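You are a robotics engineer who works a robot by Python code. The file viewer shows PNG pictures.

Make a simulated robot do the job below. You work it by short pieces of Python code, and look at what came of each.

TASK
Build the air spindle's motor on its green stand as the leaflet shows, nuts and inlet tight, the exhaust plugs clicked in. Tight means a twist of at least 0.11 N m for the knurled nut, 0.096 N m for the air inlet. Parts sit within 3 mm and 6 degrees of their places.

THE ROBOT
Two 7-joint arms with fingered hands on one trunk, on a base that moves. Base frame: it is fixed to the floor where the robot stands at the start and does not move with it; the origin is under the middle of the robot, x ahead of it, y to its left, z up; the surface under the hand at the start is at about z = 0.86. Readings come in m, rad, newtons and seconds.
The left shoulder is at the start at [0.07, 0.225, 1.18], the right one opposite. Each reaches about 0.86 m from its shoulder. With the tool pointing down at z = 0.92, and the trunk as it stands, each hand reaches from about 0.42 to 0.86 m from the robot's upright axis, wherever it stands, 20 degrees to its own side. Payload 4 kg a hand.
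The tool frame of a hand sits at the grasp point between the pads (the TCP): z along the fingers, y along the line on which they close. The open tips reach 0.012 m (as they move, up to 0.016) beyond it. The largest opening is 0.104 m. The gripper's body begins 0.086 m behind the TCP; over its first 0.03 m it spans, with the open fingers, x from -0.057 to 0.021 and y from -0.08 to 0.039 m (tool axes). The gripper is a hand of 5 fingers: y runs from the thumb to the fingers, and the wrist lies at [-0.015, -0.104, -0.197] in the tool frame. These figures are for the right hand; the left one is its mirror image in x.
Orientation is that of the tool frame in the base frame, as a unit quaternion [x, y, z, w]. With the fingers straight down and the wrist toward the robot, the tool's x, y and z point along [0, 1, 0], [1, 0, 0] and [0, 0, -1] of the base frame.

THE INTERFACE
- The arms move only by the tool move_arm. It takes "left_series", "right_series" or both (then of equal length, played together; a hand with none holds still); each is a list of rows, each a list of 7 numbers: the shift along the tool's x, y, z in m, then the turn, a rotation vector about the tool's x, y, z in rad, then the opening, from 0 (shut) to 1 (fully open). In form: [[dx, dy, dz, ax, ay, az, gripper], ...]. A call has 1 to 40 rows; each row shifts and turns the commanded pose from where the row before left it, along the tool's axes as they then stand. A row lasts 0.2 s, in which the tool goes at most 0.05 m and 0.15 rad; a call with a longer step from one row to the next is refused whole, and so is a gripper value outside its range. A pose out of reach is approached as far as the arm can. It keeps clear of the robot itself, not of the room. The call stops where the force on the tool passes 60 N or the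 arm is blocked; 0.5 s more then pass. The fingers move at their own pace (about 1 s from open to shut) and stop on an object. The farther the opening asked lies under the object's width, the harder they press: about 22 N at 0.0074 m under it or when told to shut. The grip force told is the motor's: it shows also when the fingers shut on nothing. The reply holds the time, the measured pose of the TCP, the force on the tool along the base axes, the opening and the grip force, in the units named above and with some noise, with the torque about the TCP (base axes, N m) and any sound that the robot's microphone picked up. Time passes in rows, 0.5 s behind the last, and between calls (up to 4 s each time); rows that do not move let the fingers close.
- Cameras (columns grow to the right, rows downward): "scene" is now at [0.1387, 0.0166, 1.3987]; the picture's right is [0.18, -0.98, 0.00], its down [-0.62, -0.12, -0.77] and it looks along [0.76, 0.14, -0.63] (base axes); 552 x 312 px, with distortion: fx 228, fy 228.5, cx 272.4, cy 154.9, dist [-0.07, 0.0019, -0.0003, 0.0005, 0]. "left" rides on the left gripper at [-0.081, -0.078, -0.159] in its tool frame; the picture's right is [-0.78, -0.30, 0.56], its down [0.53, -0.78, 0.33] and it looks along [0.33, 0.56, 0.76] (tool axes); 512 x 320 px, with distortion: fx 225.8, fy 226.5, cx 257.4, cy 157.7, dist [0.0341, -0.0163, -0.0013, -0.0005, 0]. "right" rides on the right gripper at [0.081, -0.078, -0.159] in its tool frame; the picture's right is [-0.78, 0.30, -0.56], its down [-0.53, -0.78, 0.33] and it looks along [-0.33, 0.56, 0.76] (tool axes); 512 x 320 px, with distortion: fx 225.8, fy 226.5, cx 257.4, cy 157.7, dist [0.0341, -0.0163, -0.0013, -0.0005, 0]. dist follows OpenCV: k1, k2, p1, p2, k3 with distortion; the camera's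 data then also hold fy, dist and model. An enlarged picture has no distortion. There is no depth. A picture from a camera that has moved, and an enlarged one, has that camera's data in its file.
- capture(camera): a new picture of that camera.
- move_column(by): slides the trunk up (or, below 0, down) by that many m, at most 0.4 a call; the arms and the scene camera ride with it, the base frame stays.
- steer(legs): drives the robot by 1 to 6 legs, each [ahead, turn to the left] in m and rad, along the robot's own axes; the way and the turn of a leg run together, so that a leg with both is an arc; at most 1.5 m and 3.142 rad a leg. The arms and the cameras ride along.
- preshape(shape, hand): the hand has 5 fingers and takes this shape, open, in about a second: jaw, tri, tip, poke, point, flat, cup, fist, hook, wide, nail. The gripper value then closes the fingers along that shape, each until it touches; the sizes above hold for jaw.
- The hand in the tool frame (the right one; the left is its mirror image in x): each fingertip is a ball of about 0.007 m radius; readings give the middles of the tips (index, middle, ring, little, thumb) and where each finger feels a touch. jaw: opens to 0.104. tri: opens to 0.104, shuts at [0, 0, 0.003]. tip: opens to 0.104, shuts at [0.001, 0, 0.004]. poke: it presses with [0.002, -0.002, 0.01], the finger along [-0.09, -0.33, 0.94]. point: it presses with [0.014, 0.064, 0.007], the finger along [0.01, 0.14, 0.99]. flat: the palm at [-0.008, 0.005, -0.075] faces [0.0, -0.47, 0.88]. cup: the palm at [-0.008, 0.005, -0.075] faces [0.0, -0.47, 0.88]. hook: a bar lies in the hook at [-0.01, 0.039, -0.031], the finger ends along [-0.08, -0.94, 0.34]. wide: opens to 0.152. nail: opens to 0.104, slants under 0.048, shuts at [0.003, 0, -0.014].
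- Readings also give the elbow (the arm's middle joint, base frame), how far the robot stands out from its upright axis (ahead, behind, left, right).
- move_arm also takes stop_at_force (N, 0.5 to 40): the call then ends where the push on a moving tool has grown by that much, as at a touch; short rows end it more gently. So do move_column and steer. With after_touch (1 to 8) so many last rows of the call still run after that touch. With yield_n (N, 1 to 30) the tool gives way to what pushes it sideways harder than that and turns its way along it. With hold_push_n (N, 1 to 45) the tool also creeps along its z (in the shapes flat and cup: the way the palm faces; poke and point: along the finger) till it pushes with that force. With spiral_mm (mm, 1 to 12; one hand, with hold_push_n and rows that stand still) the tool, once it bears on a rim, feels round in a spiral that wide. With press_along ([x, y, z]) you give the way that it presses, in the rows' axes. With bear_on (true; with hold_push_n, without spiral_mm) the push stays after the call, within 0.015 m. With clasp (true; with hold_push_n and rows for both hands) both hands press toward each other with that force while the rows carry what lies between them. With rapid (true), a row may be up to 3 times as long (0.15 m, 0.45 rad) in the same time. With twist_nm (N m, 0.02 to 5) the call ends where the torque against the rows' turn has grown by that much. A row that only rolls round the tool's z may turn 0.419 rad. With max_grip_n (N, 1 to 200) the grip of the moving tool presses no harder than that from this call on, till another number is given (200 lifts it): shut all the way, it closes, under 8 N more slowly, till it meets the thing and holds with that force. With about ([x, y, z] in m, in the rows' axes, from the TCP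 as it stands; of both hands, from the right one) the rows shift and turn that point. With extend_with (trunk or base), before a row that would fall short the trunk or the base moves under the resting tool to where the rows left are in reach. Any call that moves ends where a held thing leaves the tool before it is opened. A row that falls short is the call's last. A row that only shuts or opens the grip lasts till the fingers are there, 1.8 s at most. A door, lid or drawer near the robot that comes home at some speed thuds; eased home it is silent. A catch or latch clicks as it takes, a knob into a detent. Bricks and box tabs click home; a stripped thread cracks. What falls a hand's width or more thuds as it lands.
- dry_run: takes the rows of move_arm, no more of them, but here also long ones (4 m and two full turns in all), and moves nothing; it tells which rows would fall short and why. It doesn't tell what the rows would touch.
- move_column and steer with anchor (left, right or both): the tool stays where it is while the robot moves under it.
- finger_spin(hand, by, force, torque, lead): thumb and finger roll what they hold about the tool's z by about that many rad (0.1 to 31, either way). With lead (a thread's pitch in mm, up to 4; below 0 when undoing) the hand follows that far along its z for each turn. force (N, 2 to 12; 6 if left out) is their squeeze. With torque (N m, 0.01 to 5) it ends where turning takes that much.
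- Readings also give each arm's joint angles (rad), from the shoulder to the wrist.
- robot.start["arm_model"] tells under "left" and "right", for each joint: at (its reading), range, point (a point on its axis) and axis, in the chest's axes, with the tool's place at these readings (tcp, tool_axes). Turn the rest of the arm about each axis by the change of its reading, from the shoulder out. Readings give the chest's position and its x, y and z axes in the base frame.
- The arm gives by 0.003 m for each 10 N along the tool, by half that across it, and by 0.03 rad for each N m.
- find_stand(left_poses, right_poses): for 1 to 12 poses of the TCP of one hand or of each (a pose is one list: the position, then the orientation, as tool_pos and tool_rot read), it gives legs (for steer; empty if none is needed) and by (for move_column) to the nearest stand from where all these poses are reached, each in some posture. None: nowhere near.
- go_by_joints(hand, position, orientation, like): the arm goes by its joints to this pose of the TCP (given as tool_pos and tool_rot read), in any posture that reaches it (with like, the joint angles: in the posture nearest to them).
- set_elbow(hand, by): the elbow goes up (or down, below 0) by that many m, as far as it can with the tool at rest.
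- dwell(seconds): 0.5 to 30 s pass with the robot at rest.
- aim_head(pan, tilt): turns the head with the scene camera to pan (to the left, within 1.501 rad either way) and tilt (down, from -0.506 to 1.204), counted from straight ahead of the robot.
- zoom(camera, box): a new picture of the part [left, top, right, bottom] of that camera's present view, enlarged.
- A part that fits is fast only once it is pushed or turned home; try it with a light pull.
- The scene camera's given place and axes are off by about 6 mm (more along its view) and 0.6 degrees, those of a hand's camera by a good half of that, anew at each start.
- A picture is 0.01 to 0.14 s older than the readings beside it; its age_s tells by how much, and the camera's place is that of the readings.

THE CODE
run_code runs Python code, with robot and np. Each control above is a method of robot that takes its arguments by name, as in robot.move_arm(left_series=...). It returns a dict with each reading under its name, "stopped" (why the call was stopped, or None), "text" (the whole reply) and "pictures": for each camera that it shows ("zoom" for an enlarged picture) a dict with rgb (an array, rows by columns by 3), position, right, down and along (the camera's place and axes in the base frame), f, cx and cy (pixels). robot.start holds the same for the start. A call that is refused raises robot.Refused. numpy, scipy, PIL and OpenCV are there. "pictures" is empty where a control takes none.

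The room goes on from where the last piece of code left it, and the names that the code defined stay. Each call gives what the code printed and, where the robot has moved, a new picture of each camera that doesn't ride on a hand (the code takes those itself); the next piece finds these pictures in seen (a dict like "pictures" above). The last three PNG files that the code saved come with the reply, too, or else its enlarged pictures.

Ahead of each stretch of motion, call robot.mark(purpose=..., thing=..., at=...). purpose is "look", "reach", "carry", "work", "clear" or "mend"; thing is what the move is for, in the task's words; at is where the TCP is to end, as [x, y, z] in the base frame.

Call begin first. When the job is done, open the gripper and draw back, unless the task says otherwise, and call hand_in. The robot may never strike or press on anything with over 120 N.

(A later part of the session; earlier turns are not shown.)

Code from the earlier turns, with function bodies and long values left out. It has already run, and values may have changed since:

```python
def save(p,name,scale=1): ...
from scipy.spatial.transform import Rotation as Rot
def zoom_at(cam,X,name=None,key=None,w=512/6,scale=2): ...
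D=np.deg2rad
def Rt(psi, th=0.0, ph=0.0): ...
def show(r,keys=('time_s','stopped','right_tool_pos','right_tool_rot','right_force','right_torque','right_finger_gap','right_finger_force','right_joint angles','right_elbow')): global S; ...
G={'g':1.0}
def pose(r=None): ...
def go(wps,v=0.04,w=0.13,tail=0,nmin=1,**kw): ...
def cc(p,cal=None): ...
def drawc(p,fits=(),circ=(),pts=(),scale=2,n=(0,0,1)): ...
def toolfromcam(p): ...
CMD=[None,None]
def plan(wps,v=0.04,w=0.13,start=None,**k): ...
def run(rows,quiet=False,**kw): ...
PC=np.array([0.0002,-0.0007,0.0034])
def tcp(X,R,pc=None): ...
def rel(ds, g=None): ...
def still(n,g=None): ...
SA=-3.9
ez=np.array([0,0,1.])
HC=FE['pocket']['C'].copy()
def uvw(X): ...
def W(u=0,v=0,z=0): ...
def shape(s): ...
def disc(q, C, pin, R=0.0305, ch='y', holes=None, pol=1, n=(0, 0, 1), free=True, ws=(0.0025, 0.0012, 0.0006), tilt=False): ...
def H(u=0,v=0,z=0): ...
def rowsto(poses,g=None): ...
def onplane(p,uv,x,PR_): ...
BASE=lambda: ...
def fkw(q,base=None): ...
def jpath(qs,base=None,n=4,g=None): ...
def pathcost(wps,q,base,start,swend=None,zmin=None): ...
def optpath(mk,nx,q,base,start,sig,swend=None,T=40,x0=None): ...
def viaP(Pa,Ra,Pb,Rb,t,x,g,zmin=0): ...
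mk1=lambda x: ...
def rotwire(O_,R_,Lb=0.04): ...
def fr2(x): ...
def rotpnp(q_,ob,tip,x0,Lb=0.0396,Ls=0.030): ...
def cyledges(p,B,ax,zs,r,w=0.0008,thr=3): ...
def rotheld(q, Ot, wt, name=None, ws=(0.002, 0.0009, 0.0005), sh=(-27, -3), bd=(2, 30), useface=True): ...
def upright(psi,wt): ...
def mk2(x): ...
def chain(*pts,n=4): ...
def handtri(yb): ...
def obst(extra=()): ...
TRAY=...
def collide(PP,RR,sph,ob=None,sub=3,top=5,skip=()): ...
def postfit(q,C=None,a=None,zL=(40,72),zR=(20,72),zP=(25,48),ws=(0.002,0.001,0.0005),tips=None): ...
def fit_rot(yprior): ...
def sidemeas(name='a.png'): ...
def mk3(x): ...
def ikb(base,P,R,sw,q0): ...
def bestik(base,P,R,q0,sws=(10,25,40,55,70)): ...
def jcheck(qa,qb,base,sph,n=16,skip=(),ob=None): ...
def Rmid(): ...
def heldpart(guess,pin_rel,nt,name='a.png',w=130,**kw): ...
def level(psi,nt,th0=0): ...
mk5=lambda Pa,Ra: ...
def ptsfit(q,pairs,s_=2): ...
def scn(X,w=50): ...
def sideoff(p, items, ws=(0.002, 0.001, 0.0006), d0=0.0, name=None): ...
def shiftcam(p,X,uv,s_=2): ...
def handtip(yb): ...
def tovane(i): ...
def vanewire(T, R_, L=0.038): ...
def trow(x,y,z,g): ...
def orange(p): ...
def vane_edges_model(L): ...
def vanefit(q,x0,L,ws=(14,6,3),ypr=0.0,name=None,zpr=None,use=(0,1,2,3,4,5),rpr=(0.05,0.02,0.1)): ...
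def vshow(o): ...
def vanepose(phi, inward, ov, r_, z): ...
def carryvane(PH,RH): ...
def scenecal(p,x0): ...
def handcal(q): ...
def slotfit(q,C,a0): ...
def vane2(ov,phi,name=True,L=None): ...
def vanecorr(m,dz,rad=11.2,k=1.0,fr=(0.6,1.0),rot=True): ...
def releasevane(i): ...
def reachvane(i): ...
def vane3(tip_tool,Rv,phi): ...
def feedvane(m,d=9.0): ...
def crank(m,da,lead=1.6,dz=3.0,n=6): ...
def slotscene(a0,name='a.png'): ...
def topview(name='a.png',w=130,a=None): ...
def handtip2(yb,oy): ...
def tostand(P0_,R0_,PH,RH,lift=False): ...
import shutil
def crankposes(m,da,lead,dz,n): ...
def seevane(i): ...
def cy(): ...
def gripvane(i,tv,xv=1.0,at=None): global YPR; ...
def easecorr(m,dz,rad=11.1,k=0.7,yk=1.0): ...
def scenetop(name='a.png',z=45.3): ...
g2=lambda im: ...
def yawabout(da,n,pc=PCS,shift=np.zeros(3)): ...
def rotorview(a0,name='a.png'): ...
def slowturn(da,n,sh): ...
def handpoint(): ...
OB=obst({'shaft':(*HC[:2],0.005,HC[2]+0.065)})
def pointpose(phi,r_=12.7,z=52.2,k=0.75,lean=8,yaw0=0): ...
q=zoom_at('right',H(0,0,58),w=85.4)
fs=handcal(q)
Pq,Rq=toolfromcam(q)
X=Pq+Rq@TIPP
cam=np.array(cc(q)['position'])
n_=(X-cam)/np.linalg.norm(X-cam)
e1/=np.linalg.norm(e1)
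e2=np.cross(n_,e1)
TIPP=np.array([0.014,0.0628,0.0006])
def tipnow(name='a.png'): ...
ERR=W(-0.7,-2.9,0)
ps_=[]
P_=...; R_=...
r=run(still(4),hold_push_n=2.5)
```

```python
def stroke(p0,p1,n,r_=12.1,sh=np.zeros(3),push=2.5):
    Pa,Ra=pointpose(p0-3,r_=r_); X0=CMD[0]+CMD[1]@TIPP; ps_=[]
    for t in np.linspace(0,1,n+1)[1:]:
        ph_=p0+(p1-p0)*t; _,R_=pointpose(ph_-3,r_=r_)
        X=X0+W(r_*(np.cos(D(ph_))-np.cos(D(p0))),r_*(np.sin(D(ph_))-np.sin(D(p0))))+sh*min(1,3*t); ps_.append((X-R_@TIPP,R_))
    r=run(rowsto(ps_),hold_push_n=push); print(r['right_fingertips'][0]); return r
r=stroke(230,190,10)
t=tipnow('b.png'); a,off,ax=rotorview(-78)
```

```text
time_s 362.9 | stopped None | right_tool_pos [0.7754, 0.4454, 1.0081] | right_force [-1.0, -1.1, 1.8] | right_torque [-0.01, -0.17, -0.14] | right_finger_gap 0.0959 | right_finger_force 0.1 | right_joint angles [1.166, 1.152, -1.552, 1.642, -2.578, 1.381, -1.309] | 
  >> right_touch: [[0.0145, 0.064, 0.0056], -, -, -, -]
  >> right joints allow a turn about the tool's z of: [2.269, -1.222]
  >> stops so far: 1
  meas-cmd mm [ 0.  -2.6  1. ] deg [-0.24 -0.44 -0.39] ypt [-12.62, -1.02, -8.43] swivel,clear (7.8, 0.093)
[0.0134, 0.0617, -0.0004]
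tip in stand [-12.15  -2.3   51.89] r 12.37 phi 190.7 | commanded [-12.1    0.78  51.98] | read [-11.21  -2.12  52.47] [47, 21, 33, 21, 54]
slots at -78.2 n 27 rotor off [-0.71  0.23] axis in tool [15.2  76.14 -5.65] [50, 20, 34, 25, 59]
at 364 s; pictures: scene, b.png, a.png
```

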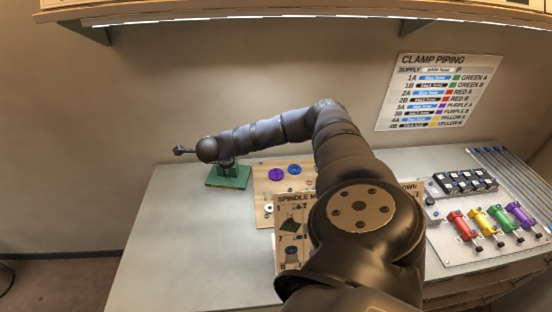

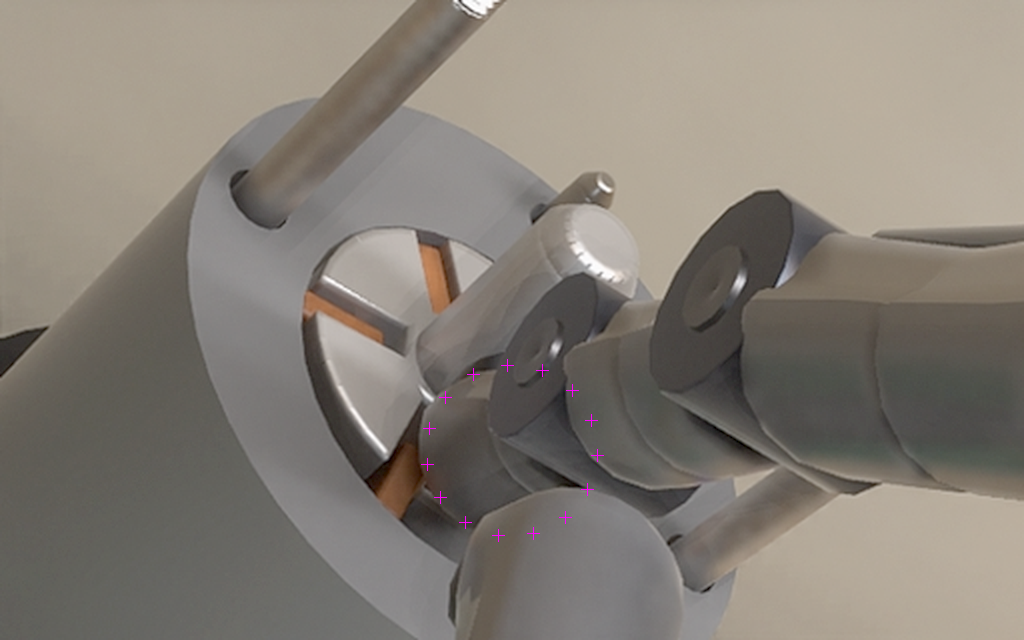

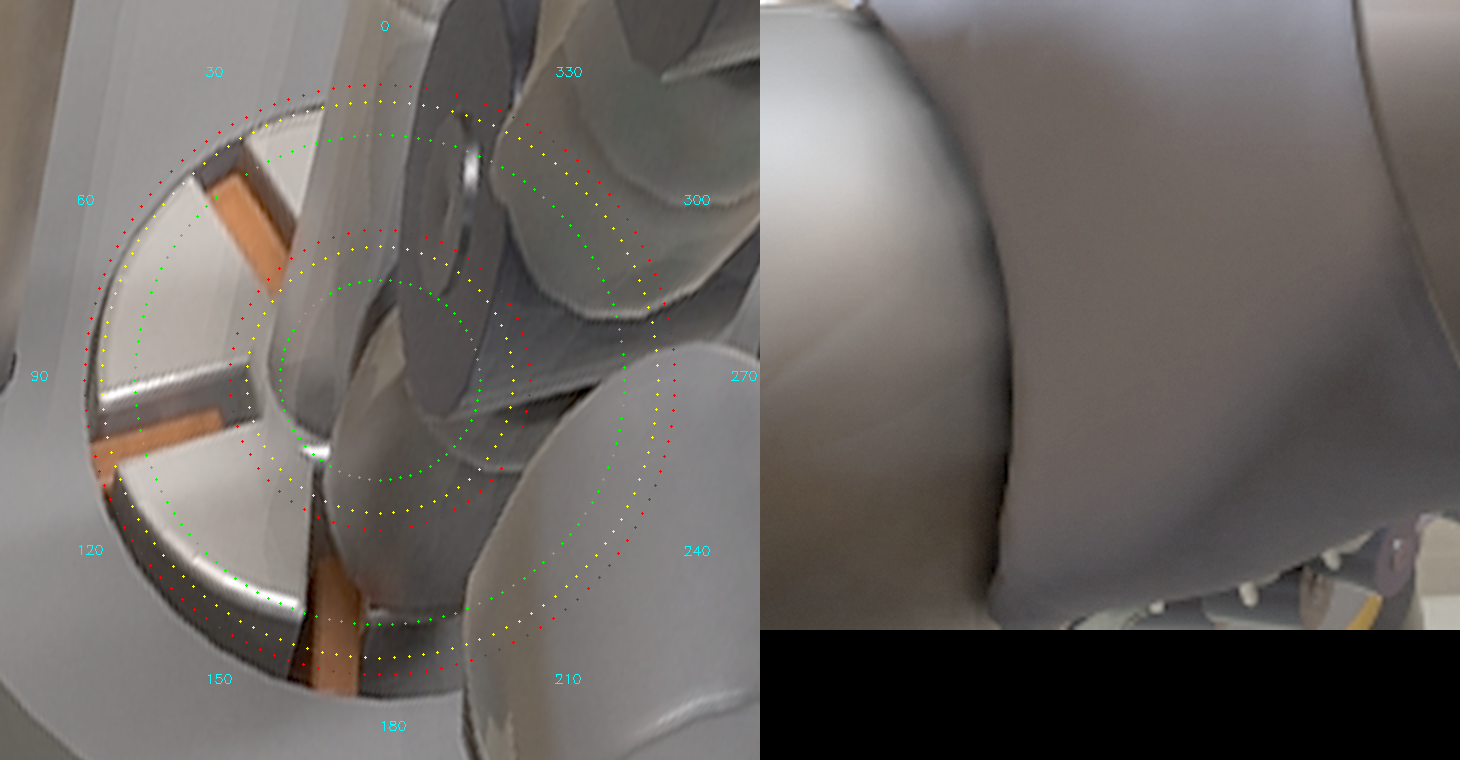

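```python
robot.mark(purpose='mend',thing='vane that stands out of its slot',at=[float(x) for x in pointpose(178)[0]])
R_=CMD[1].copy(); Xc=CMD[0]+R_@TIPP
def tipto(u,v,z): return (H(u,v,z)-ERR2-R_@TIPP,R_)
ERR2=W(-0.5,-1.8,0.4)
r=run(rowsto([tipto(-12.5,-1.5,54.5),tipto(-16,0.3,55),tipto(-17.6,0.6,53.5)]))
t=tipnow('b.png'); a,off,ax=rotorview(-40)
```

```text
time_s 365.3 | stopped None | right_tool_pos [0.7715, 0.451, 1.0072] | right_force [-0.5, 0.1, 1.9] | right_torque [0.0, -0.12, -0.02] | right_finger_gap 0.0 | right_finger_force 0.1 | right_joint angles [1.164, 1.15, -1.55, 1.655, -2.58, 1.386, -1.304] | 
  >> right_touch: [[0.0146, 0.0633, 0.0049], -, -, -, -]
  >> right joints allow a turn about the tool's z of: [2.269, -1.222]
  >> stops so far: 1
  meas-cmd mm [ 0.4 -0.1 -2. ] deg [-0.01 -0.38 -0.06] ypt [-12.32, -0.81, -8.33] swivel,clear (7.6, 0.092)
tip in stand [-16.28   0.21  50.93] r 16.28 phi 179.3 | commanded [-17.1   2.4  53.1] | read [-16.72   2.38  51.51] [52, 25, 32, 34, 52]
slots at -41.1 n 40 rotor off [-0.29  0.78] axis in tool [12.24 80.11 -5.99] [51, 26, 32, 38, 55]
at 365 s; pictures: scene, b.png, a.png
```

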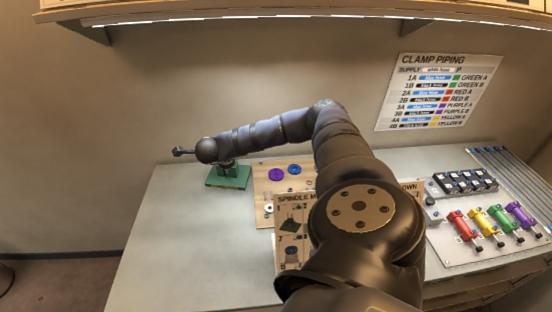

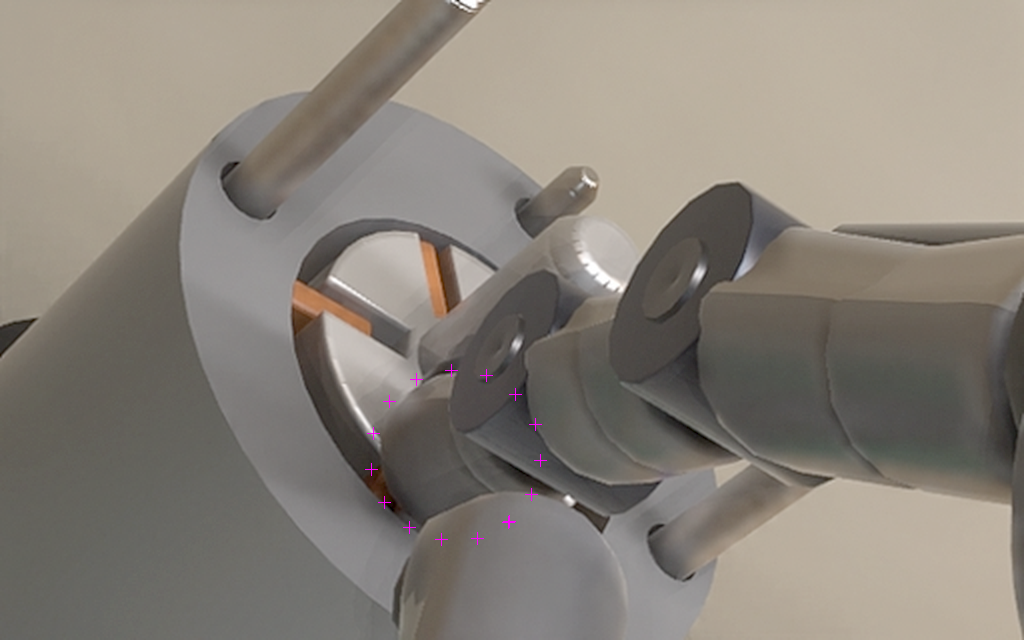

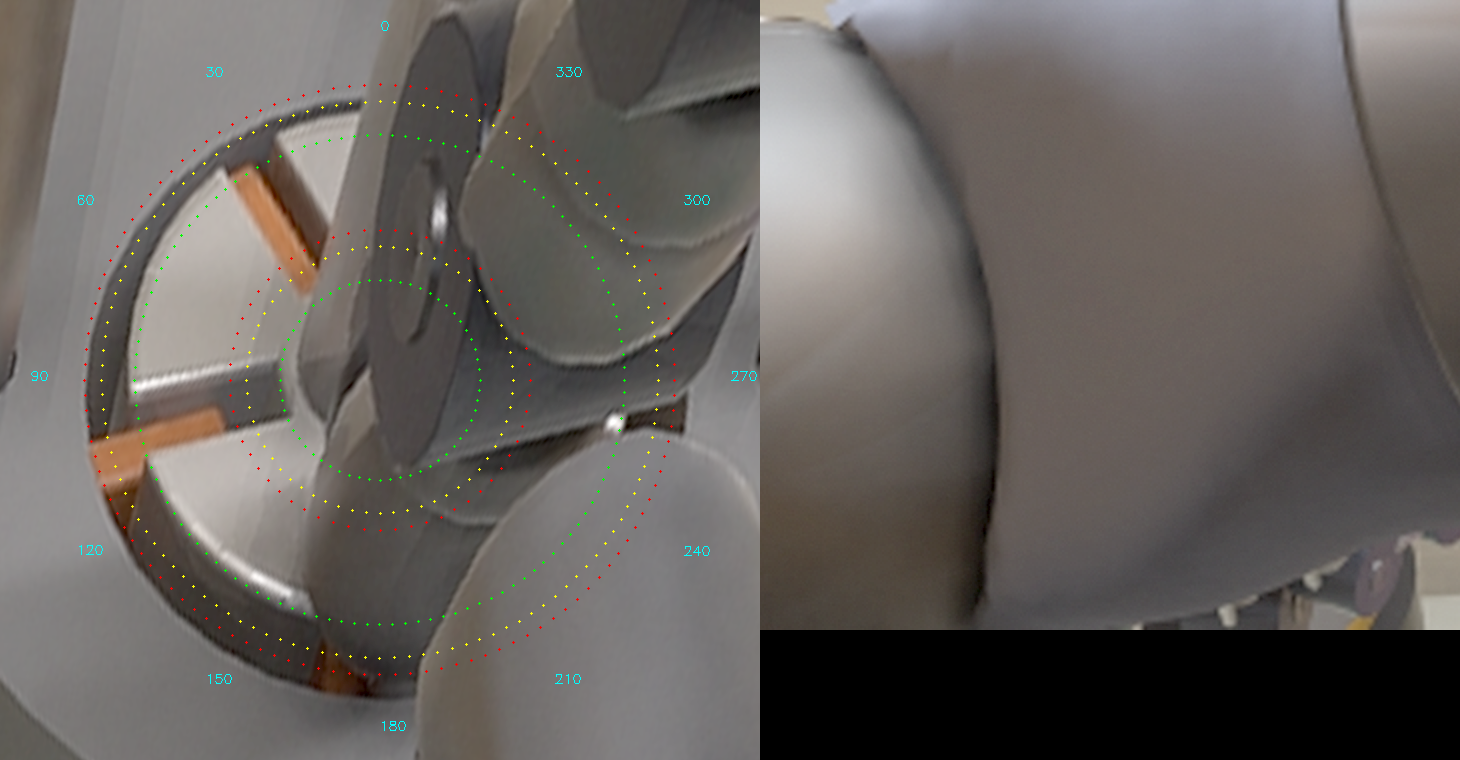

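```python
r=run(rel([W(-0.4,0.6,2.5),W(-0.9,1.1,0.5),W(0,0,-2.5)])+still(2),quiet=True)
r=run(still(3)+rel([W(0.7,-0.09,0)]*7),hold_push_n=4)
t=tipnow('b.png')
r=run(rel([W(-0.5,0,4),W(-2,-2,6)]))
a,off,ax=rotorview(-41)
```

```text
time_s 366.4 | stopped None | right_tool_pos [0.7709, 0.4525, 1.0079] | right_force [0.3, -1.3, 0.9] | right_torque [0.03, -0.11, -0.07] | right_finger_gap 0.0959 | right_finger_force 0.1 | right_joint angles [1.164, 1.145, -1.548, 1.653, -2.578, 1.391, -1.302] | 
  >> right_mean force: [0.25, -0.6, 0.98]
  >> right_touch: [[0.0139, 0.061, 0.0047], -, -, -, -]
  >> right joints allow a turn about the tool's z of: [2.269, -1.222]
  >> stops so far: 1
  meas-cmd mm [ 0.5 -0.6 -1.8] deg [ 0.07 -0.31 -0.05] ypt [-12.32, -0.74, -8.24] swivel,clear (7.4, 0.092)
time_s 368.7 | stopped None | right_tool_pos [0.7747, 0.4525, 1.0083] | right_force [-2.6, 0.2, 4.0] | right_torque [0.0, -0.26, 0.04] | right_finger_gap 0.0959 | right_finger_force 0.0 | right_joint angles [1.162, 1.147, -1.548, 1.644, -2.583, 1.377, -1.307] | 
  >> right_touch: [[0.0153, 0.0614, 0.0046], -, -, -, -]
  >> right joints allow a turn about the tool's z of: [2.269, -1.222]
  >> stops so far: 1
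  meas-cmd mm [-0.1  1.5 -1.4] deg [ 0.12 -0.56  0.12] ypt [-12.17, -0.64, -8.47] swivel,clear (7.6, 0.093)
tip in stand [-15.03   2.47  51.39] r 15.23 phi 170.7 | commanded [-13.5    3.47  52.18] | read [-14.2    4.93  52.8 ] [49, 23, 34, 32, 52]
time_s 369.6 | stopped None | right_tool_pos [0.7723, 0.4476, 1.0146] | right_force [-0.5, -1.3, 0.0] | right_torque [0.04, 0.0, -0.03] | right_finger_gap 0.0 | right_finger_force 0.1 | right_joint angles [1.175, 1.162, -1.539, 1.665, -2.566, 1.395, -1.321] | 
  >> right joints allow a turn about the tool's z of: [2.443, -1.222]
  >> stops so far: 1
  meas-cmd mm [ 0.4 -2.3 -3.7] deg [-0.07 -0.13  0.02] ypt [-12.22, -0.92, -8.09] swivel,clear (7.1, 0.097)
slots at -40.7 n 40 rotor off [-0.33  0.5 ] axis in tool [13.61 77.99  1.75] [56, 27, 33, 9, 60]
at 370 s; pictures: scene, b.png, a.png
```

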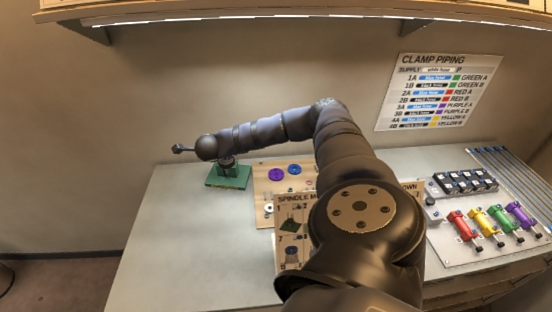

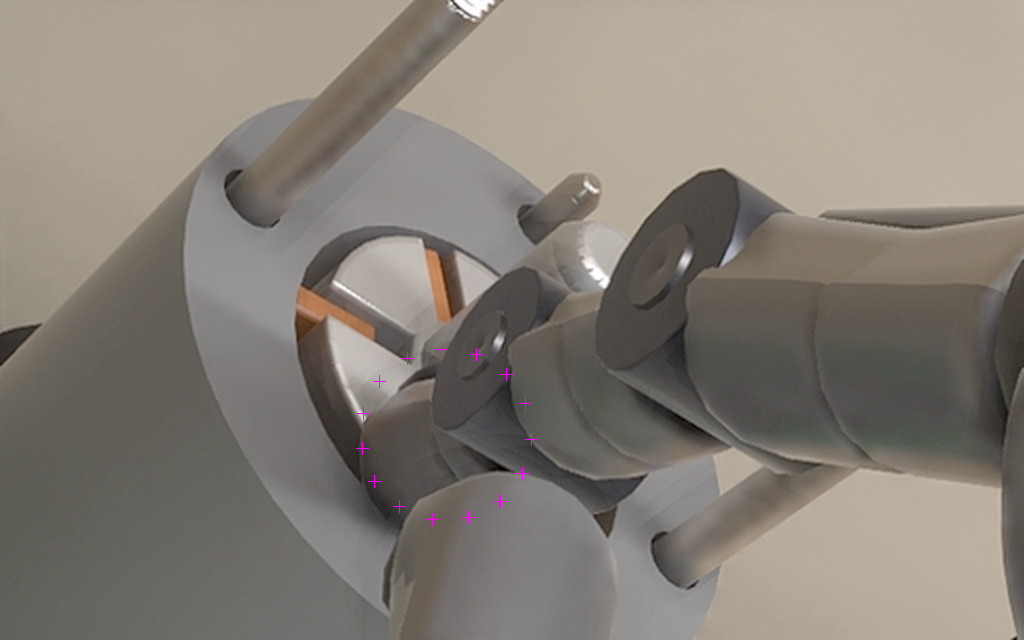

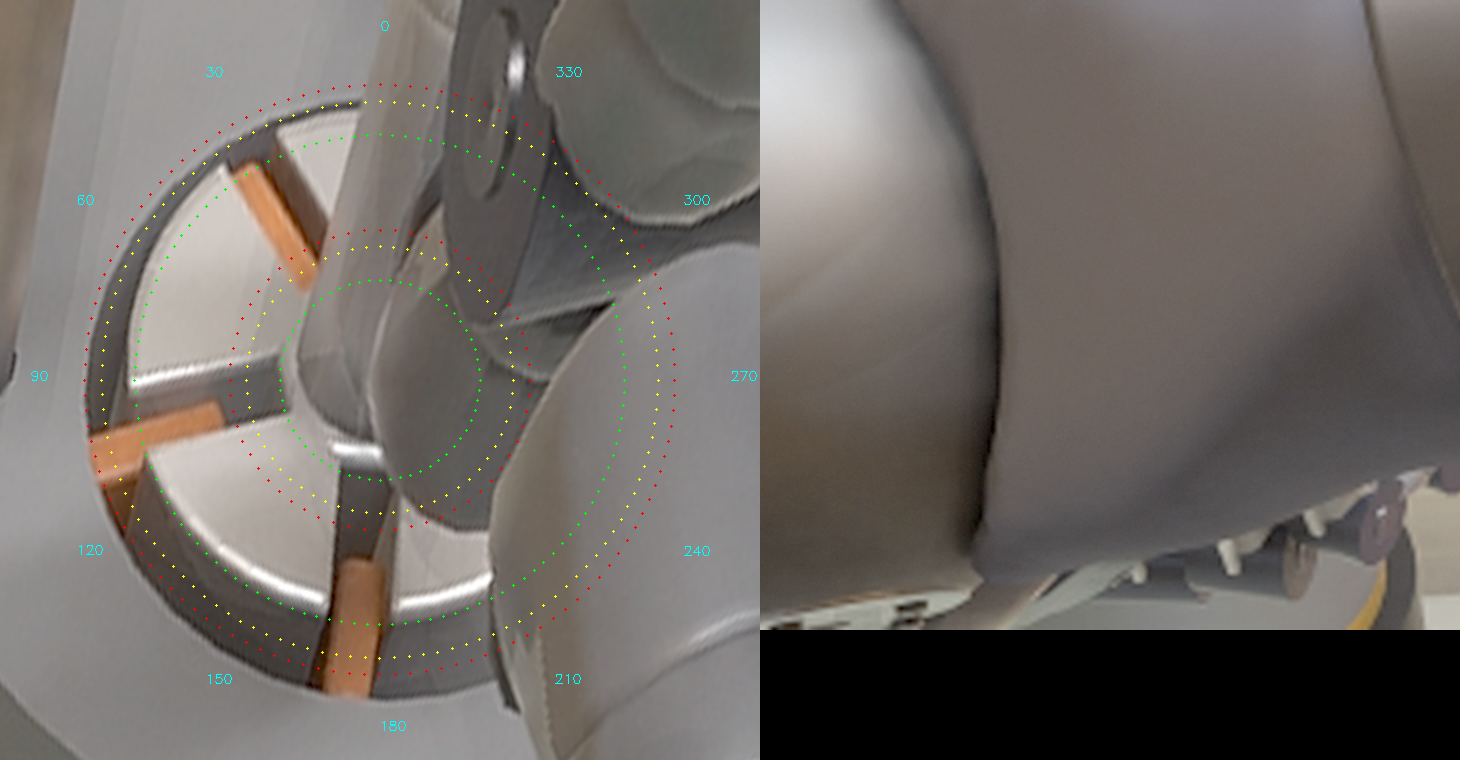

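```python
print('PC',PC)
BLUE=np.array([0.839,0.162,0.8775]); q0=np.array(S['right_joint angles']); st=(CMD[0].copy(),CMD[1].copy())
for psi in(-52.5,-70,-97.5,-142.5,-155):
    Rg=Rt(psi); Pg=BLUE+np.array([0,0,0.001])
    w=[(CMD[0]+ez*0.05,CMD[1],0.104),(np.array([0.78,0.30,1.05]),Rt((psi-12)/2,0,6),0.104),(Pg+ez*0.06,Rg,0.078),(Pg,Rg,0.078)]
    print(psi,pathcost(w,q0,BASE(),st)[1],[(c[0],float(c[1])) for c in collide([Pg+ez*0.03,Pg],[Rg,Rg],handtri(46),top=3,skip=('blue','table'))])
for dpsi in(45,-58,-45,0):
    R_=Rt(SA+dpsi); P_=H(0,0,56); print(dpsi,[(c[0],float(c[1]),c[3]) for c in collide([P_+ez*0.04,P_],[R_,R_],handtri(35),top=2,skip=('housing',))])
```

```text
PC [ 0.0002 -0.0007  0.0034]
-52.5 {'n': 13, 'mg': np.float64(0.33), 'elb': np.float64(-0.044), 'clr': np.float64(0.089), 'err': np.float64(0.0), 'wall': np.float64(0.066), 'sw': 35, 'q': array([ 0.9 ,  1.28, -1.68,  1.04, -2.14,  0.94, -1.14])} [('purple', 3.2), ('sleeve', 54.1), ('wall', 60.0)]
-70 {'n': 13, 'mg': np.float64(0.33), 'elb': np.float64(-0.047), 'clr': np.float64(0.084), 'err': np.float64(0.0), 'wall': np.float64(0.05), 'sw': 31, 'q': array([ 0.9 ,  1.18, -1.61,  0.87, -2.02,  1.12, -1.05])} [('purple', -5.1), ('sleeve', 50.6), ('wall', 53.0)]
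-97.5 {'n': 16, 'mg': np.float64(0.19), 'elb': np.float64(-0.056), 'clr': np.float64(0.039), 'err': np.float64(0.0002), 'wall': np.float64(0.007), 'sw': 22, 'q': array([ 0.92,  0.87, -1.48,  0.22, -1.88,  1.33, -1.07])} [('purple', -1.0), ('wall', 9.5), ('sleeve', 51.1)]
-142.5 {'n': 22, 'mg': np.float64(0.0), 'elb': np.float64(-0.068), 'clr': np.float64(0.058), 'err': np.float64(0.2464), 'wall': np.float64(-0.02), 'sw': 156, 'q': array([ 1.06,  0.81, -0.77,  0.03, -2.51,  1.74, -0.56])} [('wall', -17.0), ('purple', 35.1), ('sleeve', 42.2)]
-155 {'n': 24, 'mg': np.float64(0.0), 'elb': np.float64(0.208), 'clr': np.float64(-0.048), 'err': np.float64(1.1804), 'wall': np.float64(-0.017), 'sw': -35, 'q': array([ 0.83,  0.81, -0.47,  0.45, -2.49,  1.97, -0.38])} [('wall', -16.5), ('purple', 29.8), ('sleeve', 45.5)]
45 [('rodR', 4.1, [-26.0, -11.0, -48.0]), ('rodL', 9.9, [9.0, 35.0, 4.0])]
-58 [('rodR', 3.0, [-27.0, 20.0, -41.0]), ('rodL', 10.4, [0.0, -36.0, 3.0])]
-45 [('rodR', -1.2, [-27.0, 17.0, -29.0]), ('pin', 10.4, [9.0, 35.0, 4.0])]
0 [('rodR', -7.1, [-26.0, 3.0, -38.0]), ('pin', 4.5, [9.0, 35.0, 4.0])]
at 370 s; pictures: none, as the robot has not moved
```

```python
Rg=Rt(-47.5); Pg=BLUE+np.array([0,0,0.001])
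robot.mark(purpose='reach',thing='blue plate',at=[float(x) for x in Pg])
r=go([(CMD[0]+W(-8,0,30),CMD[1],0.104),(np.array([0.775,0.39,1.075]),Rt(-20,0,-2),0.104),(np.array([0.80,0.27,1.04]),Rt(-35,0,2),0.104)])
r=shape('tri')
r=go([(Pg+np.array([-0.008,0.02,0.09]),Rt(-45,0,0),0.085),(Pg+ez*0.035,Rg,0.074)],tail=1); print(r['right_fingertips'])
q=zoom_at('right',BLUE,w=110)
BLH=[(0.025,90,0.0029,0),(0.025,-90,0.0029,0),(0.025,0,0.0025,0),(0,0,0.0133,0),(0,0,0.03,0,'y',0)]
f=disc(q,BLUE,-97.5,holes=BLH,ws=(0.003,0.0015,0.0008)); print(f['C'],f['pin'],f['cnt'])
save({'rgb':g2(drawc(q,[f]))},'a.png')
```

```text
time_s 371.6 | stopped None | right_tool_pos [0.8015, 0.2698, 1.043] | right_force [0.7, 0.8, 0.2] | right_torque [-0.04, 0.0, 0.05] | right_finger_gap 0.0 | right_finger_force 0.0 | right_joint angles [1.147, 1.517, -1.466, 1.63, -2.248, 1.328, -1.361] | 
  >> right joints allow a turn about the tool's z of: [1.92, -1.222]
  >> stops so far: 1
  meas-cmd mm [ 1.5 -0.2  3. ] deg [ 0.01 -0.13  0.02] ypt [-34.97, 0.08, 1.89] swivel,clear (12.2, 0.146)
time_s 372.5 | stopped None | right_tool_pos [0.8017, 0.2697, 1.043] | right_force [-0.7, 0.4, -0.5] | right_finger_gap 0.0982 | 
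  >> stops so far: 1
[[0.0086, 0.0593, 0.0023], [-0.0096, 0.056, 0.0032], [-0.0247, -0.0078, -0.0574], [-0.0357, -0.0088, -0.0614], [0.0013, -0.0564, 0.0029]]
time_s 375.0 | stopped None | right_tool_pos [0.8408, 0.1615, 0.914] | right_force [-0.4, 0.5, 0.3] | right_torque [0.0, -0.03, 0.03] | right_finger_gap 0.0767 | right_finger_force 0.0 | right_joint angles [0.902, 1.381, -1.59, 1.176, -2.201, 0.981, -1.215] | 
  >> right joints allow a turn about the tool's z of: [0.873, -0.873]
  >> stops so far: 1
  meas-cmd mm [ 1.8 -0.5  0.5] deg [ 0.02  0.26 -0.3 ] ypt [-47.8, -0.17, 0.19] swivel,clear (30.9, 0.103)
[[0.0097, 0.0439, 0.0046], [-0.009, 0.0437, 0.0045], [-0.0246, -0.008, -0.055], [-0.0376, -0.0082, -0.0625], [-0.0004, -0.045, 0.0037]]
[0.8385 0.1626 0.8774] -97.56228162144811 [48, 48, 48, 69, 82]
at 375 s; pictures: scene, a.png
```

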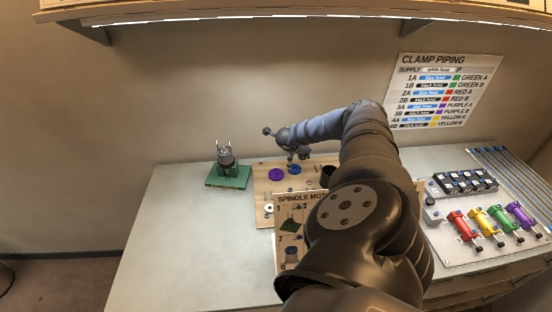

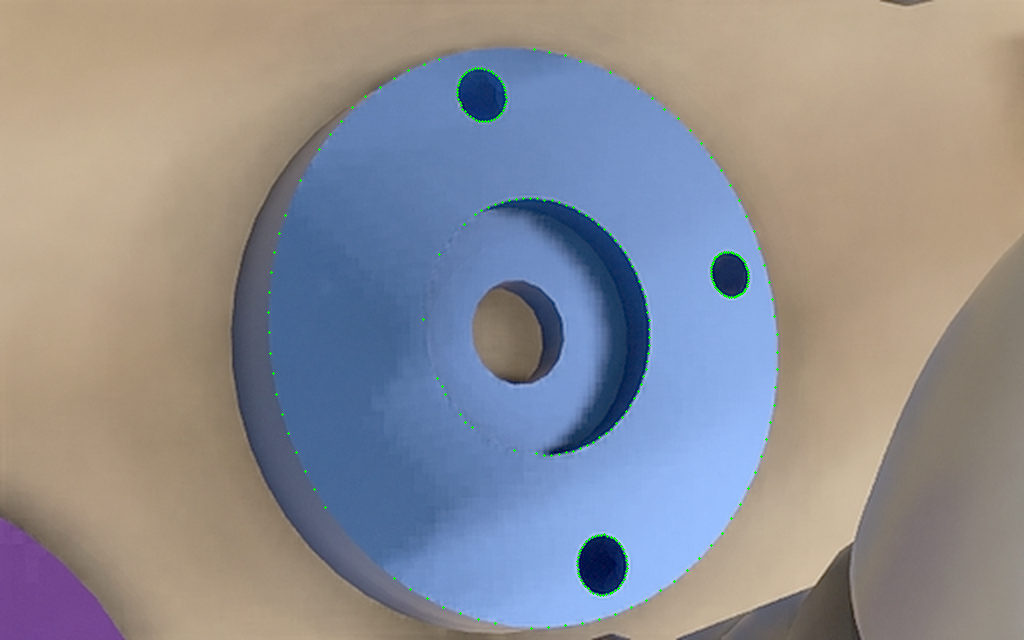

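```python
Pq,Rq=toolfromcam(q); tb=Rq.T@(f['C']-Pq)*1e3; print(tb)
dx,dy=0.7*(tb[0]-0.0),0.7*(tb[1]-0.5); dz=tb[2]+1.5-2.6
r=run([trow(dx*0.6,dy*0.6,dz*0.45,72),trow(dx*0.4,dy*0.4,dz*0.35,71)])
r=run([trow(0,0,dz*0.12,71),trow(0,0,dz*0.08+1.0,71)],stop_at_force=3)
q=zoom_at('right',f['C'],w=110); f=disc(q,f['C'],f['pin'],holes=BLH,ws=(0.003,0.0015,0.0008)); Pq,Rq=toolfromcam(q); print(Rq.T@(f['C']-Pq)*1e3,f['cnt'],r['right_fingertips'])
save({'rgb':g2(drawc(q,[f]))},'a.png')
```

```text
[ 0.5176  0.3232 37.722 ]
time_s 376.1 | stopped None | right_tool_pos [0.8389, 0.1603, 0.8866] | right_force [-0.2, 0.2, -0.3] | right_torque [0.01, -0.04, -0.02] | right_finger_gap 0.0719 | right_finger_force 0.1 | right_joint angles [0.911, 1.318, -1.682, 1.091, -2.178, 0.908, -1.182] | 
  >> right joints allow a turn about the tool's z of: [0.873, -0.873]
  >> stops so far: 1
  meas-cmd mm [-0.9 -1.9  2.2] deg [-0.05  0.02 -0.05] ypt [-47.65, -0.11, 0.04] swivel,clear (35.2, 0.092)
time_s 377.2 | stopped stopped in row 2 (right hand): the force on the tool changed by as much as was asked; the commanded pose now lies on the row's line, as far along as the tool got | right_tool_pos [0.8397, 0.1601, 0.8816] | right_force [-0.5, 0.2, 0.6] | right_torque [-0.01, -0.01, 0.02] | right_finger_gap 0.072 | right_finger_force 0.0 | right_joint angles [0.901, 1.304, -1.684, 1.073, -2.176, 0.899, -1.178] | 
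  >> right_touch: [-, [-0.0133, 0.0411, 0.0126], -, -, -]
  >> right joints allow a turn about the tool's z of: [0.873, -0.873]
  >> stops so far: 1
  >> stopped in row 2 (right hand): the force on the tool changed by as much as was asked; the commanded pose now lies on the row's line, as far along as the tool got
  meas-cmd mm [-0.1 -2.1  5.5] deg [-0.05  0.02 -0.09] ypt [-47.69, -0.11, 0.04] swivel,clear (35.8, 0.09)
[ 1.2898 -1.0458  3.4968] [48, 48, 48, 96, 47] [[0.0087, 0.0431, 0.0045], [-0.0086, 0.0422, 0.0038], [-0.0246, -0.008, -0.055], [-0.0366, -0.0085, -0.0616], [-0.0001, -0.0424, 0.0025]]
at 377 s; pictures: scene, a.png
```

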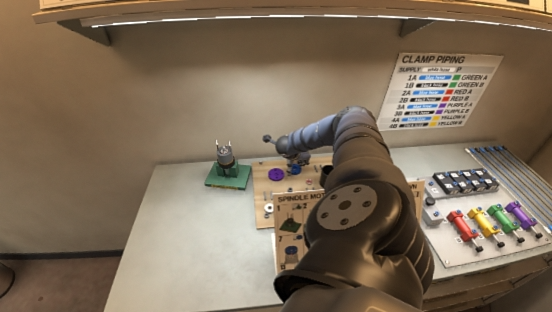

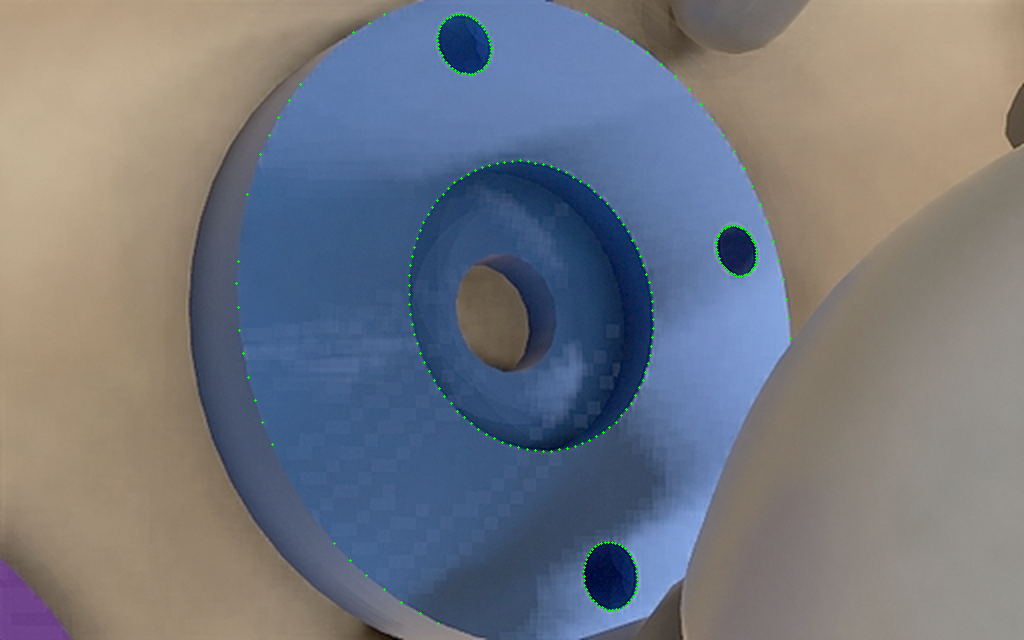

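```python
P,R=CMD[0].copy(),CMD[1].copy(); pv=np.array([0,0.042,0.0126])
R2=R@Rot.from_rotvec([D(-1.1),0,0]).as_matrix(); print((R2-R)@np.array([0,-0.085,0]))
X=P+R@pv+R@np.array([0.0008,-0.0009,0]); P2=X-R2@pv
r=run(rowsto([(P2,R2)],0.069)+still(2,0.069),hold_push_n=3); print(r['right_fingertips'])
r=run(still(1,0.0)+still(1,0.0),hold_push_n=3,max_grip_n=12); print(r['right_fingertips'])
fh,ct,nt,prel,q=heldpart([0,0,0.002],-50,np.array([0,0,-1.]),holes=BLH,w=110)
```

```text
[ 0.     -0.     -0.0016]
time_s 378.3 | stopped None | right_tool_pos [0.8393, 0.1619, 0.8812] | right_force [0.3, -1.4, 2.7] | right_torque [0.13, 0.06, 0.02] | right_finger_gap 0.0695 | right_finger_force 0.1 | right_joint angles [0.901, 1.299, -1.686, 1.077, -2.201, 0.911, -1.155] | 
  >> right_mean force: [0.29, -0.4, 3.73]
  >> right_touch: [-, -, -, -, [0.0049, -0.0471, 0.01]]
  >> right joints allow a turn about the tool's z of: [0.873, -1.047]
  >> stops so far: 1
  meas-cmd mm [-0.3 -1.6  0.4] deg [-0.12  0.17  0.06] ypt [-47.54, -0.27, -1.0] swivel,clear (35.7, 0.089)
[[0.0089, 0.0412, 0.0037], [-0.0086, 0.0422, 0.0038], [-0.0246, -0.008, -0.055], [-0.0364, -0.008, -0.0606], [-0.0001, -0.0424, 0.0033]]
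time_s 380.2 | stopped None | right_tool_pos [0.8391, 0.164, 0.8802] | right_force [-0.7, 1.5, 2.7] | right_torque [0.11, 0.07, 0.0] | right_finger_gap 0.0513 | right_finger_force 12.4 | right_joint angles [0.901, 1.299, -1.686, 1.08, -2.201, 0.913, -1.155] | 
  >> right_mean force: [-0.84, 1.29, 2.71]
  >> right_touch: [[0.0079, 0.026, 0.0035], [-0.0073, 0.0247, 0.0033], -, -, [0.0009, -0.0355, 0.0055]]
  >> right joints allow a turn about the tool's z of: [0.873, -1.047]
  >> stops so far: 1
  meas-cmd mm [-0.5  0.5 -1. ] deg [-0.12  0.17  0.06] ypt [-47.54, -0.27, -1.0] swivel,clear (35.7, 0.089)
[[0.0087, 0.0313, 0.004], [-0.0092, 0.0301, 0.0033], [-0.0252, -0.0072, -0.0626], [-0.0356, -0.0079, -0.0673], [-0.0007, -0.0385, 0.0032]]
centre in tool mm [ 0.71 -2.06  3.57] n in tool [-0.004   0.0137 -0.9999] n world [-0.0023  0.0007  1.    ] pin rel -49.34 [48, 35, 48, 96, 50]
at 380 s; pictures: scene, a.png
```

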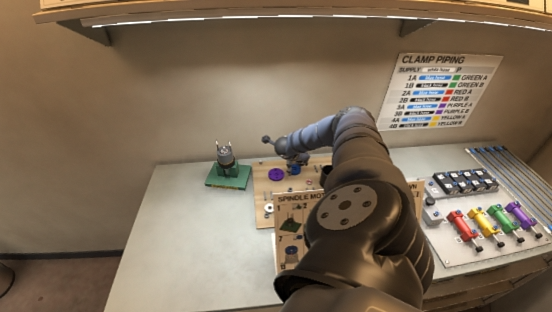

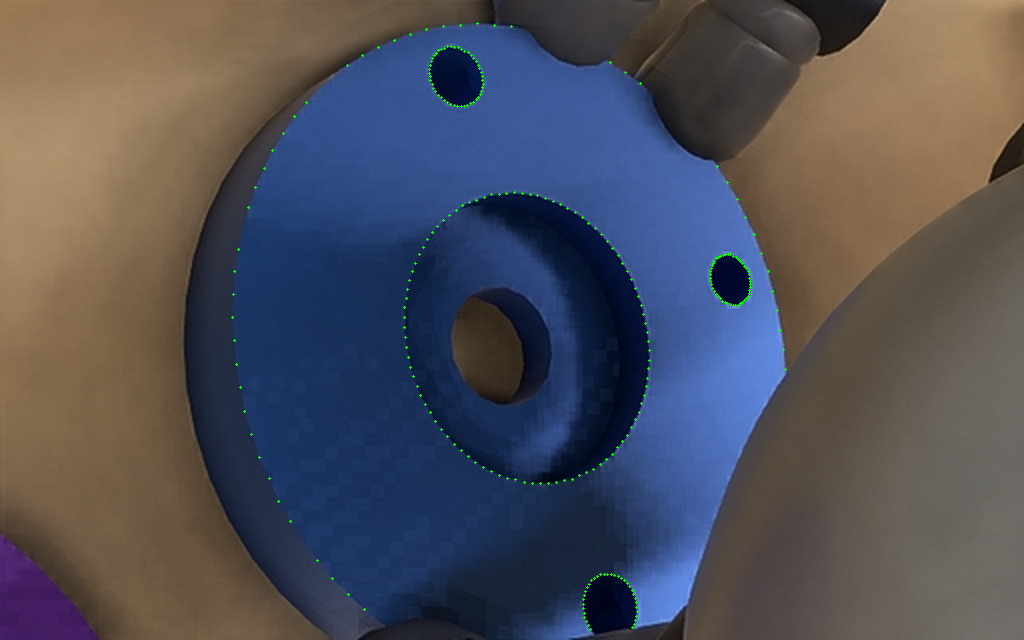

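```python
robot.mark(purpose='carry',thing='blue plate',at=[float(x) for x in H(0,0,58.5)])
r=run(rel([[0,0,0.0015],[0,0,0.002],[0,0,0.0025]],0.0)+still(2,0.0)); print(r['right_fingertips'])
fh,ct,nt,prel,q=heldpart(ct,prel,nt,holes=BLH,w=110); print(fh['C'])
```

```text
time_s 381.3 | stopped None | right_tool_pos [0.8391, 0.1616, 0.8844] | right_force [0.0, 0.4, 0.0] | right_torque [0.01, 0.01, -0.03] | right_finger_gap 0.0512 | right_finger_force 12.3 | right_joint angles [0.906, 1.312, -1.682, 1.101, -2.213, 0.922, -1.145] | 
  >> right_mean force: [-0.06, -0.08, -0.31]
  >> right_touch: [[0.0088, 0.0263, 0.0038], [-0.0073, 0.0265, 0.0023], -, -, [0.0003, -0.0323, 0.0033]]
  >> right joints allow a turn about the tool's z of: [0.873, -1.047]
  >> stops so far: 1
  meas-cmd mm [-0.5 -1.9 -1.8] deg [ 0.12 -0.11 -0.09] ypt [-47.7, 0.1, -1.02] swivel,clear (35.2, 0.09)
[[0.0087, 0.0313, 0.004], [-0.0086, 0.0306, 0.0037], [-0.0246, -0.0049, -0.0651], [-0.037, -0.006, -0.0702], [-0.0001, -0.0372, 0.0027]]
centre in tool mm [ 0.85 -1.66  3.67] n in tool [-0.0021  0.0147 -0.9999] n world [-0.005   0.0014  1.    ] pin rel -49.51 [48, 36, 48, 88, 45]
[0.8387 0.1626 0.8814]
at 381 s; pictures: scene, a.png
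```

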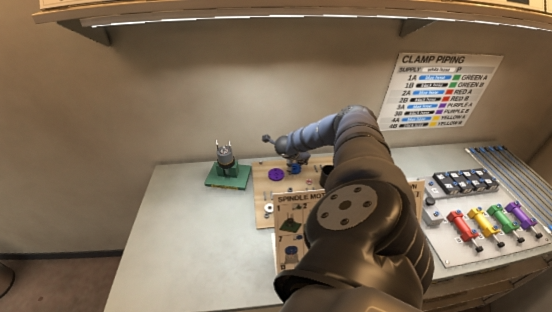

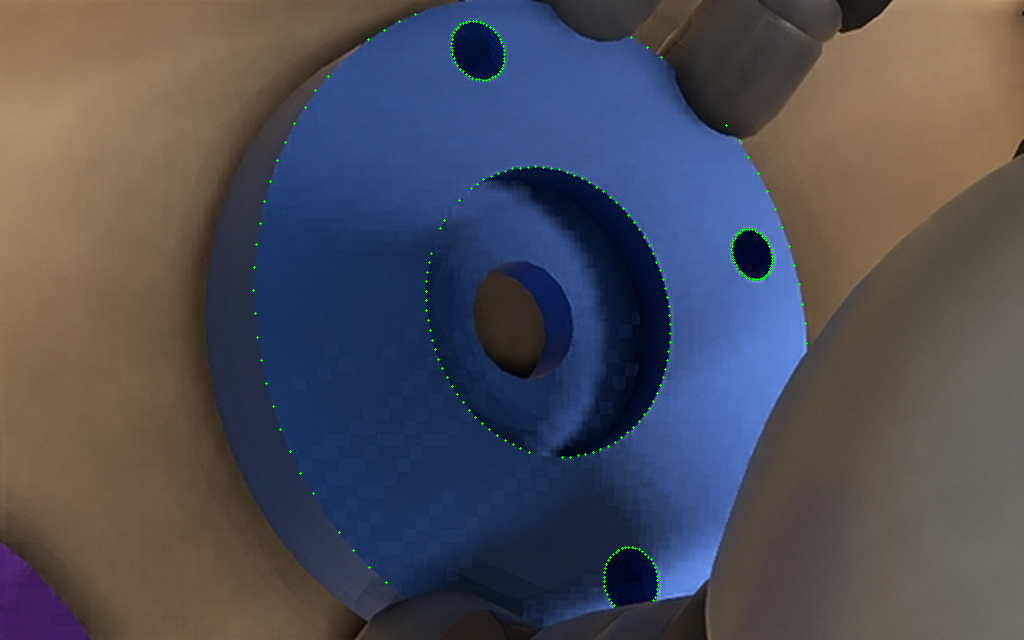

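```python
c0=ct.copy(); r=robot.dwell(seconds=3); show(r)
fh,ct,nt,prel,q=heldpart(ct,prel,nt,holes=BLH,w=110); print((ct-c0)*1e3)
```

```text
time_s 384.3 | stopped None | right_tool_pos [0.8391, 0.1619, 0.8842] | right_tool_rot [0.933, 0.361, 0.004, 0.008] | right_force [-0.5, 0.1, 0.1] | right_torque [-0.01, 0.02, 0.02] | right_finger_gap 0.0512 | right_finger_force 12.0 | right_joint angles [0.906, 1.312, -1.682, 1.101, -2.213, 0.92, -1.145] | right_elbow [0.5503, 0.1215, 1.2875] | 
  >> right_mean force: [0.11, 0.02, -0.68]
  >> right_touch: [[0.0081, 0.0255, 0.0032], [-0.0074, 0.0268, 0.003], -, -, [0.0006, -0.0317, 0.0037]]
  >> stops so far: 1
centre in tool mm [ 0.85 -1.65  3.69] n in tool [-0.003   0.0144 -0.9999] n world [-0.0058  0.0009  1.    ] pin rel -49.48 [48, 36, 48, 90, 42]
[-0.0061  0.0072  0.015 ]
at 384 s; pictures: scene, a.png
```

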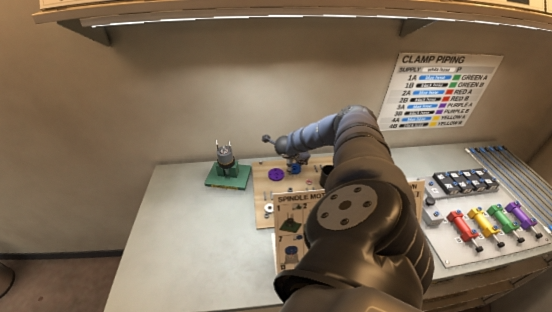

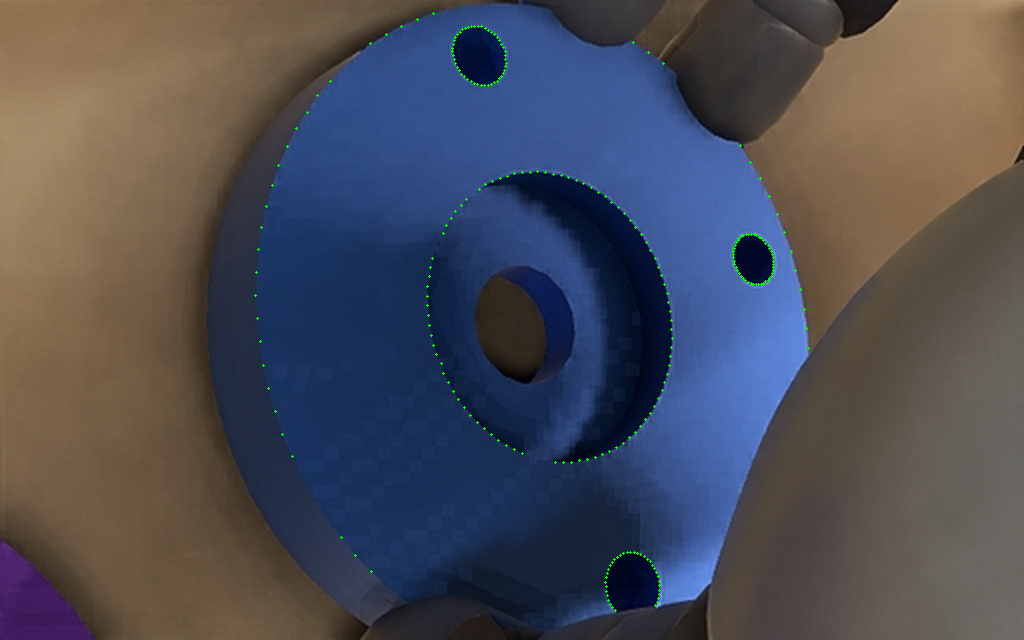

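```python
RB=level(SA-prel,nt); PB=tcp(H(0,0.8,113),RB,ct)
w=[(CMD[0]+ez*0.05,CMD[1],0),(np.array([0.825,0.27,1.04]),Rt(-15,0,0),0),(H(-12,-60,125),Rt(20,0,-1),0),(PB+ez*0.004,RB,0),(PB,RB,0)]
inf=pathcost(w,np.array(S['right_joint angles']),BASE(),(CMD[0].copy(),CMD[1].copy()))[1]; print(inf)
rows,PP,RR=plan(w,0.025,0.1); sph=np.array([[ct[0]+0.025*np.cos(a),ct[1]+0.025*np.sin(a),ct[2]+0.005,0.006] for a in np.linspace(0,6.28,16)])
cl=collide(PP[2:],RR[2:],np.vstack([sph,handtri(35)]),top=3,skip=('blue','table')); print(len(rows),cl)
assert inf['mg']>0.1 and inf['elb']<0.0 and cl[0][1]>3
TRAY.pop('blue',None)
r=go(w,v=0.025,w=0.1,tail=1)
fh,ct,nt,prel,q=heldpart(ct,prel,nt,holes=BLH,w=130)
```

```text
{'n': 14, 'mg': np.float64(0.36), 'elb': np.float64(-0.041), 'clr': np.float64(0.1), 'err': np.float64(0.0), 'wall': np.float64(0.04), 'sw': 3, 'q': array([ 1.26,  1.29, -1.41,  1.34, -1.93,  0.82, -2.64])}
18 [('rodR', np.float64(6.8), 16, [-12.0, -23.0, 9.0]), ('rodL', np.float64(7.1), 16, [18.0, 17.0, 9.0]), ('purple', np.float64(40.8), 1, [18.0, -20.0, 9.0])]
time_s 388.4 | stopped None | right_tool_pos [0.8535, 0.4456, 1.0803] | right_force [0.6, 0.8, -1.0] | right_torque [-0.03, -0.01, -0.01] | right_finger_gap 0.0514 | right_finger_force 12.1 | right_joint angles [1.23, 1.276, -1.367, 1.323, -1.936, 0.824, -2.651] | 
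  >> right_touch: [[0.0085, 0.0257, 0.0042], [-0.0077, 0.026, 0.0023], -, -, [-0.0003, -0.0321, 0.0028]]
  >> right joints allow a turn about the tool's z of: [1.92, -0.175]
  >> stops so far: 1
  meas-cmd mm [ 0.9  0.6 -0.4] deg [-0.11  0.17  0.03] ypt [31.95, -0.18, -0.62] swivel,clear (2.3, 0.14)
centre in tool mm [ 0.76 -1.74  3.78] n in tool [-0.0128  0.0113 -0.9999] n world [ 0.0021 -0.0067  1.    ] pin rel -50.01 [48, 37, 48, 96, 50]
at 388 s; pictures: scene, a.png
```

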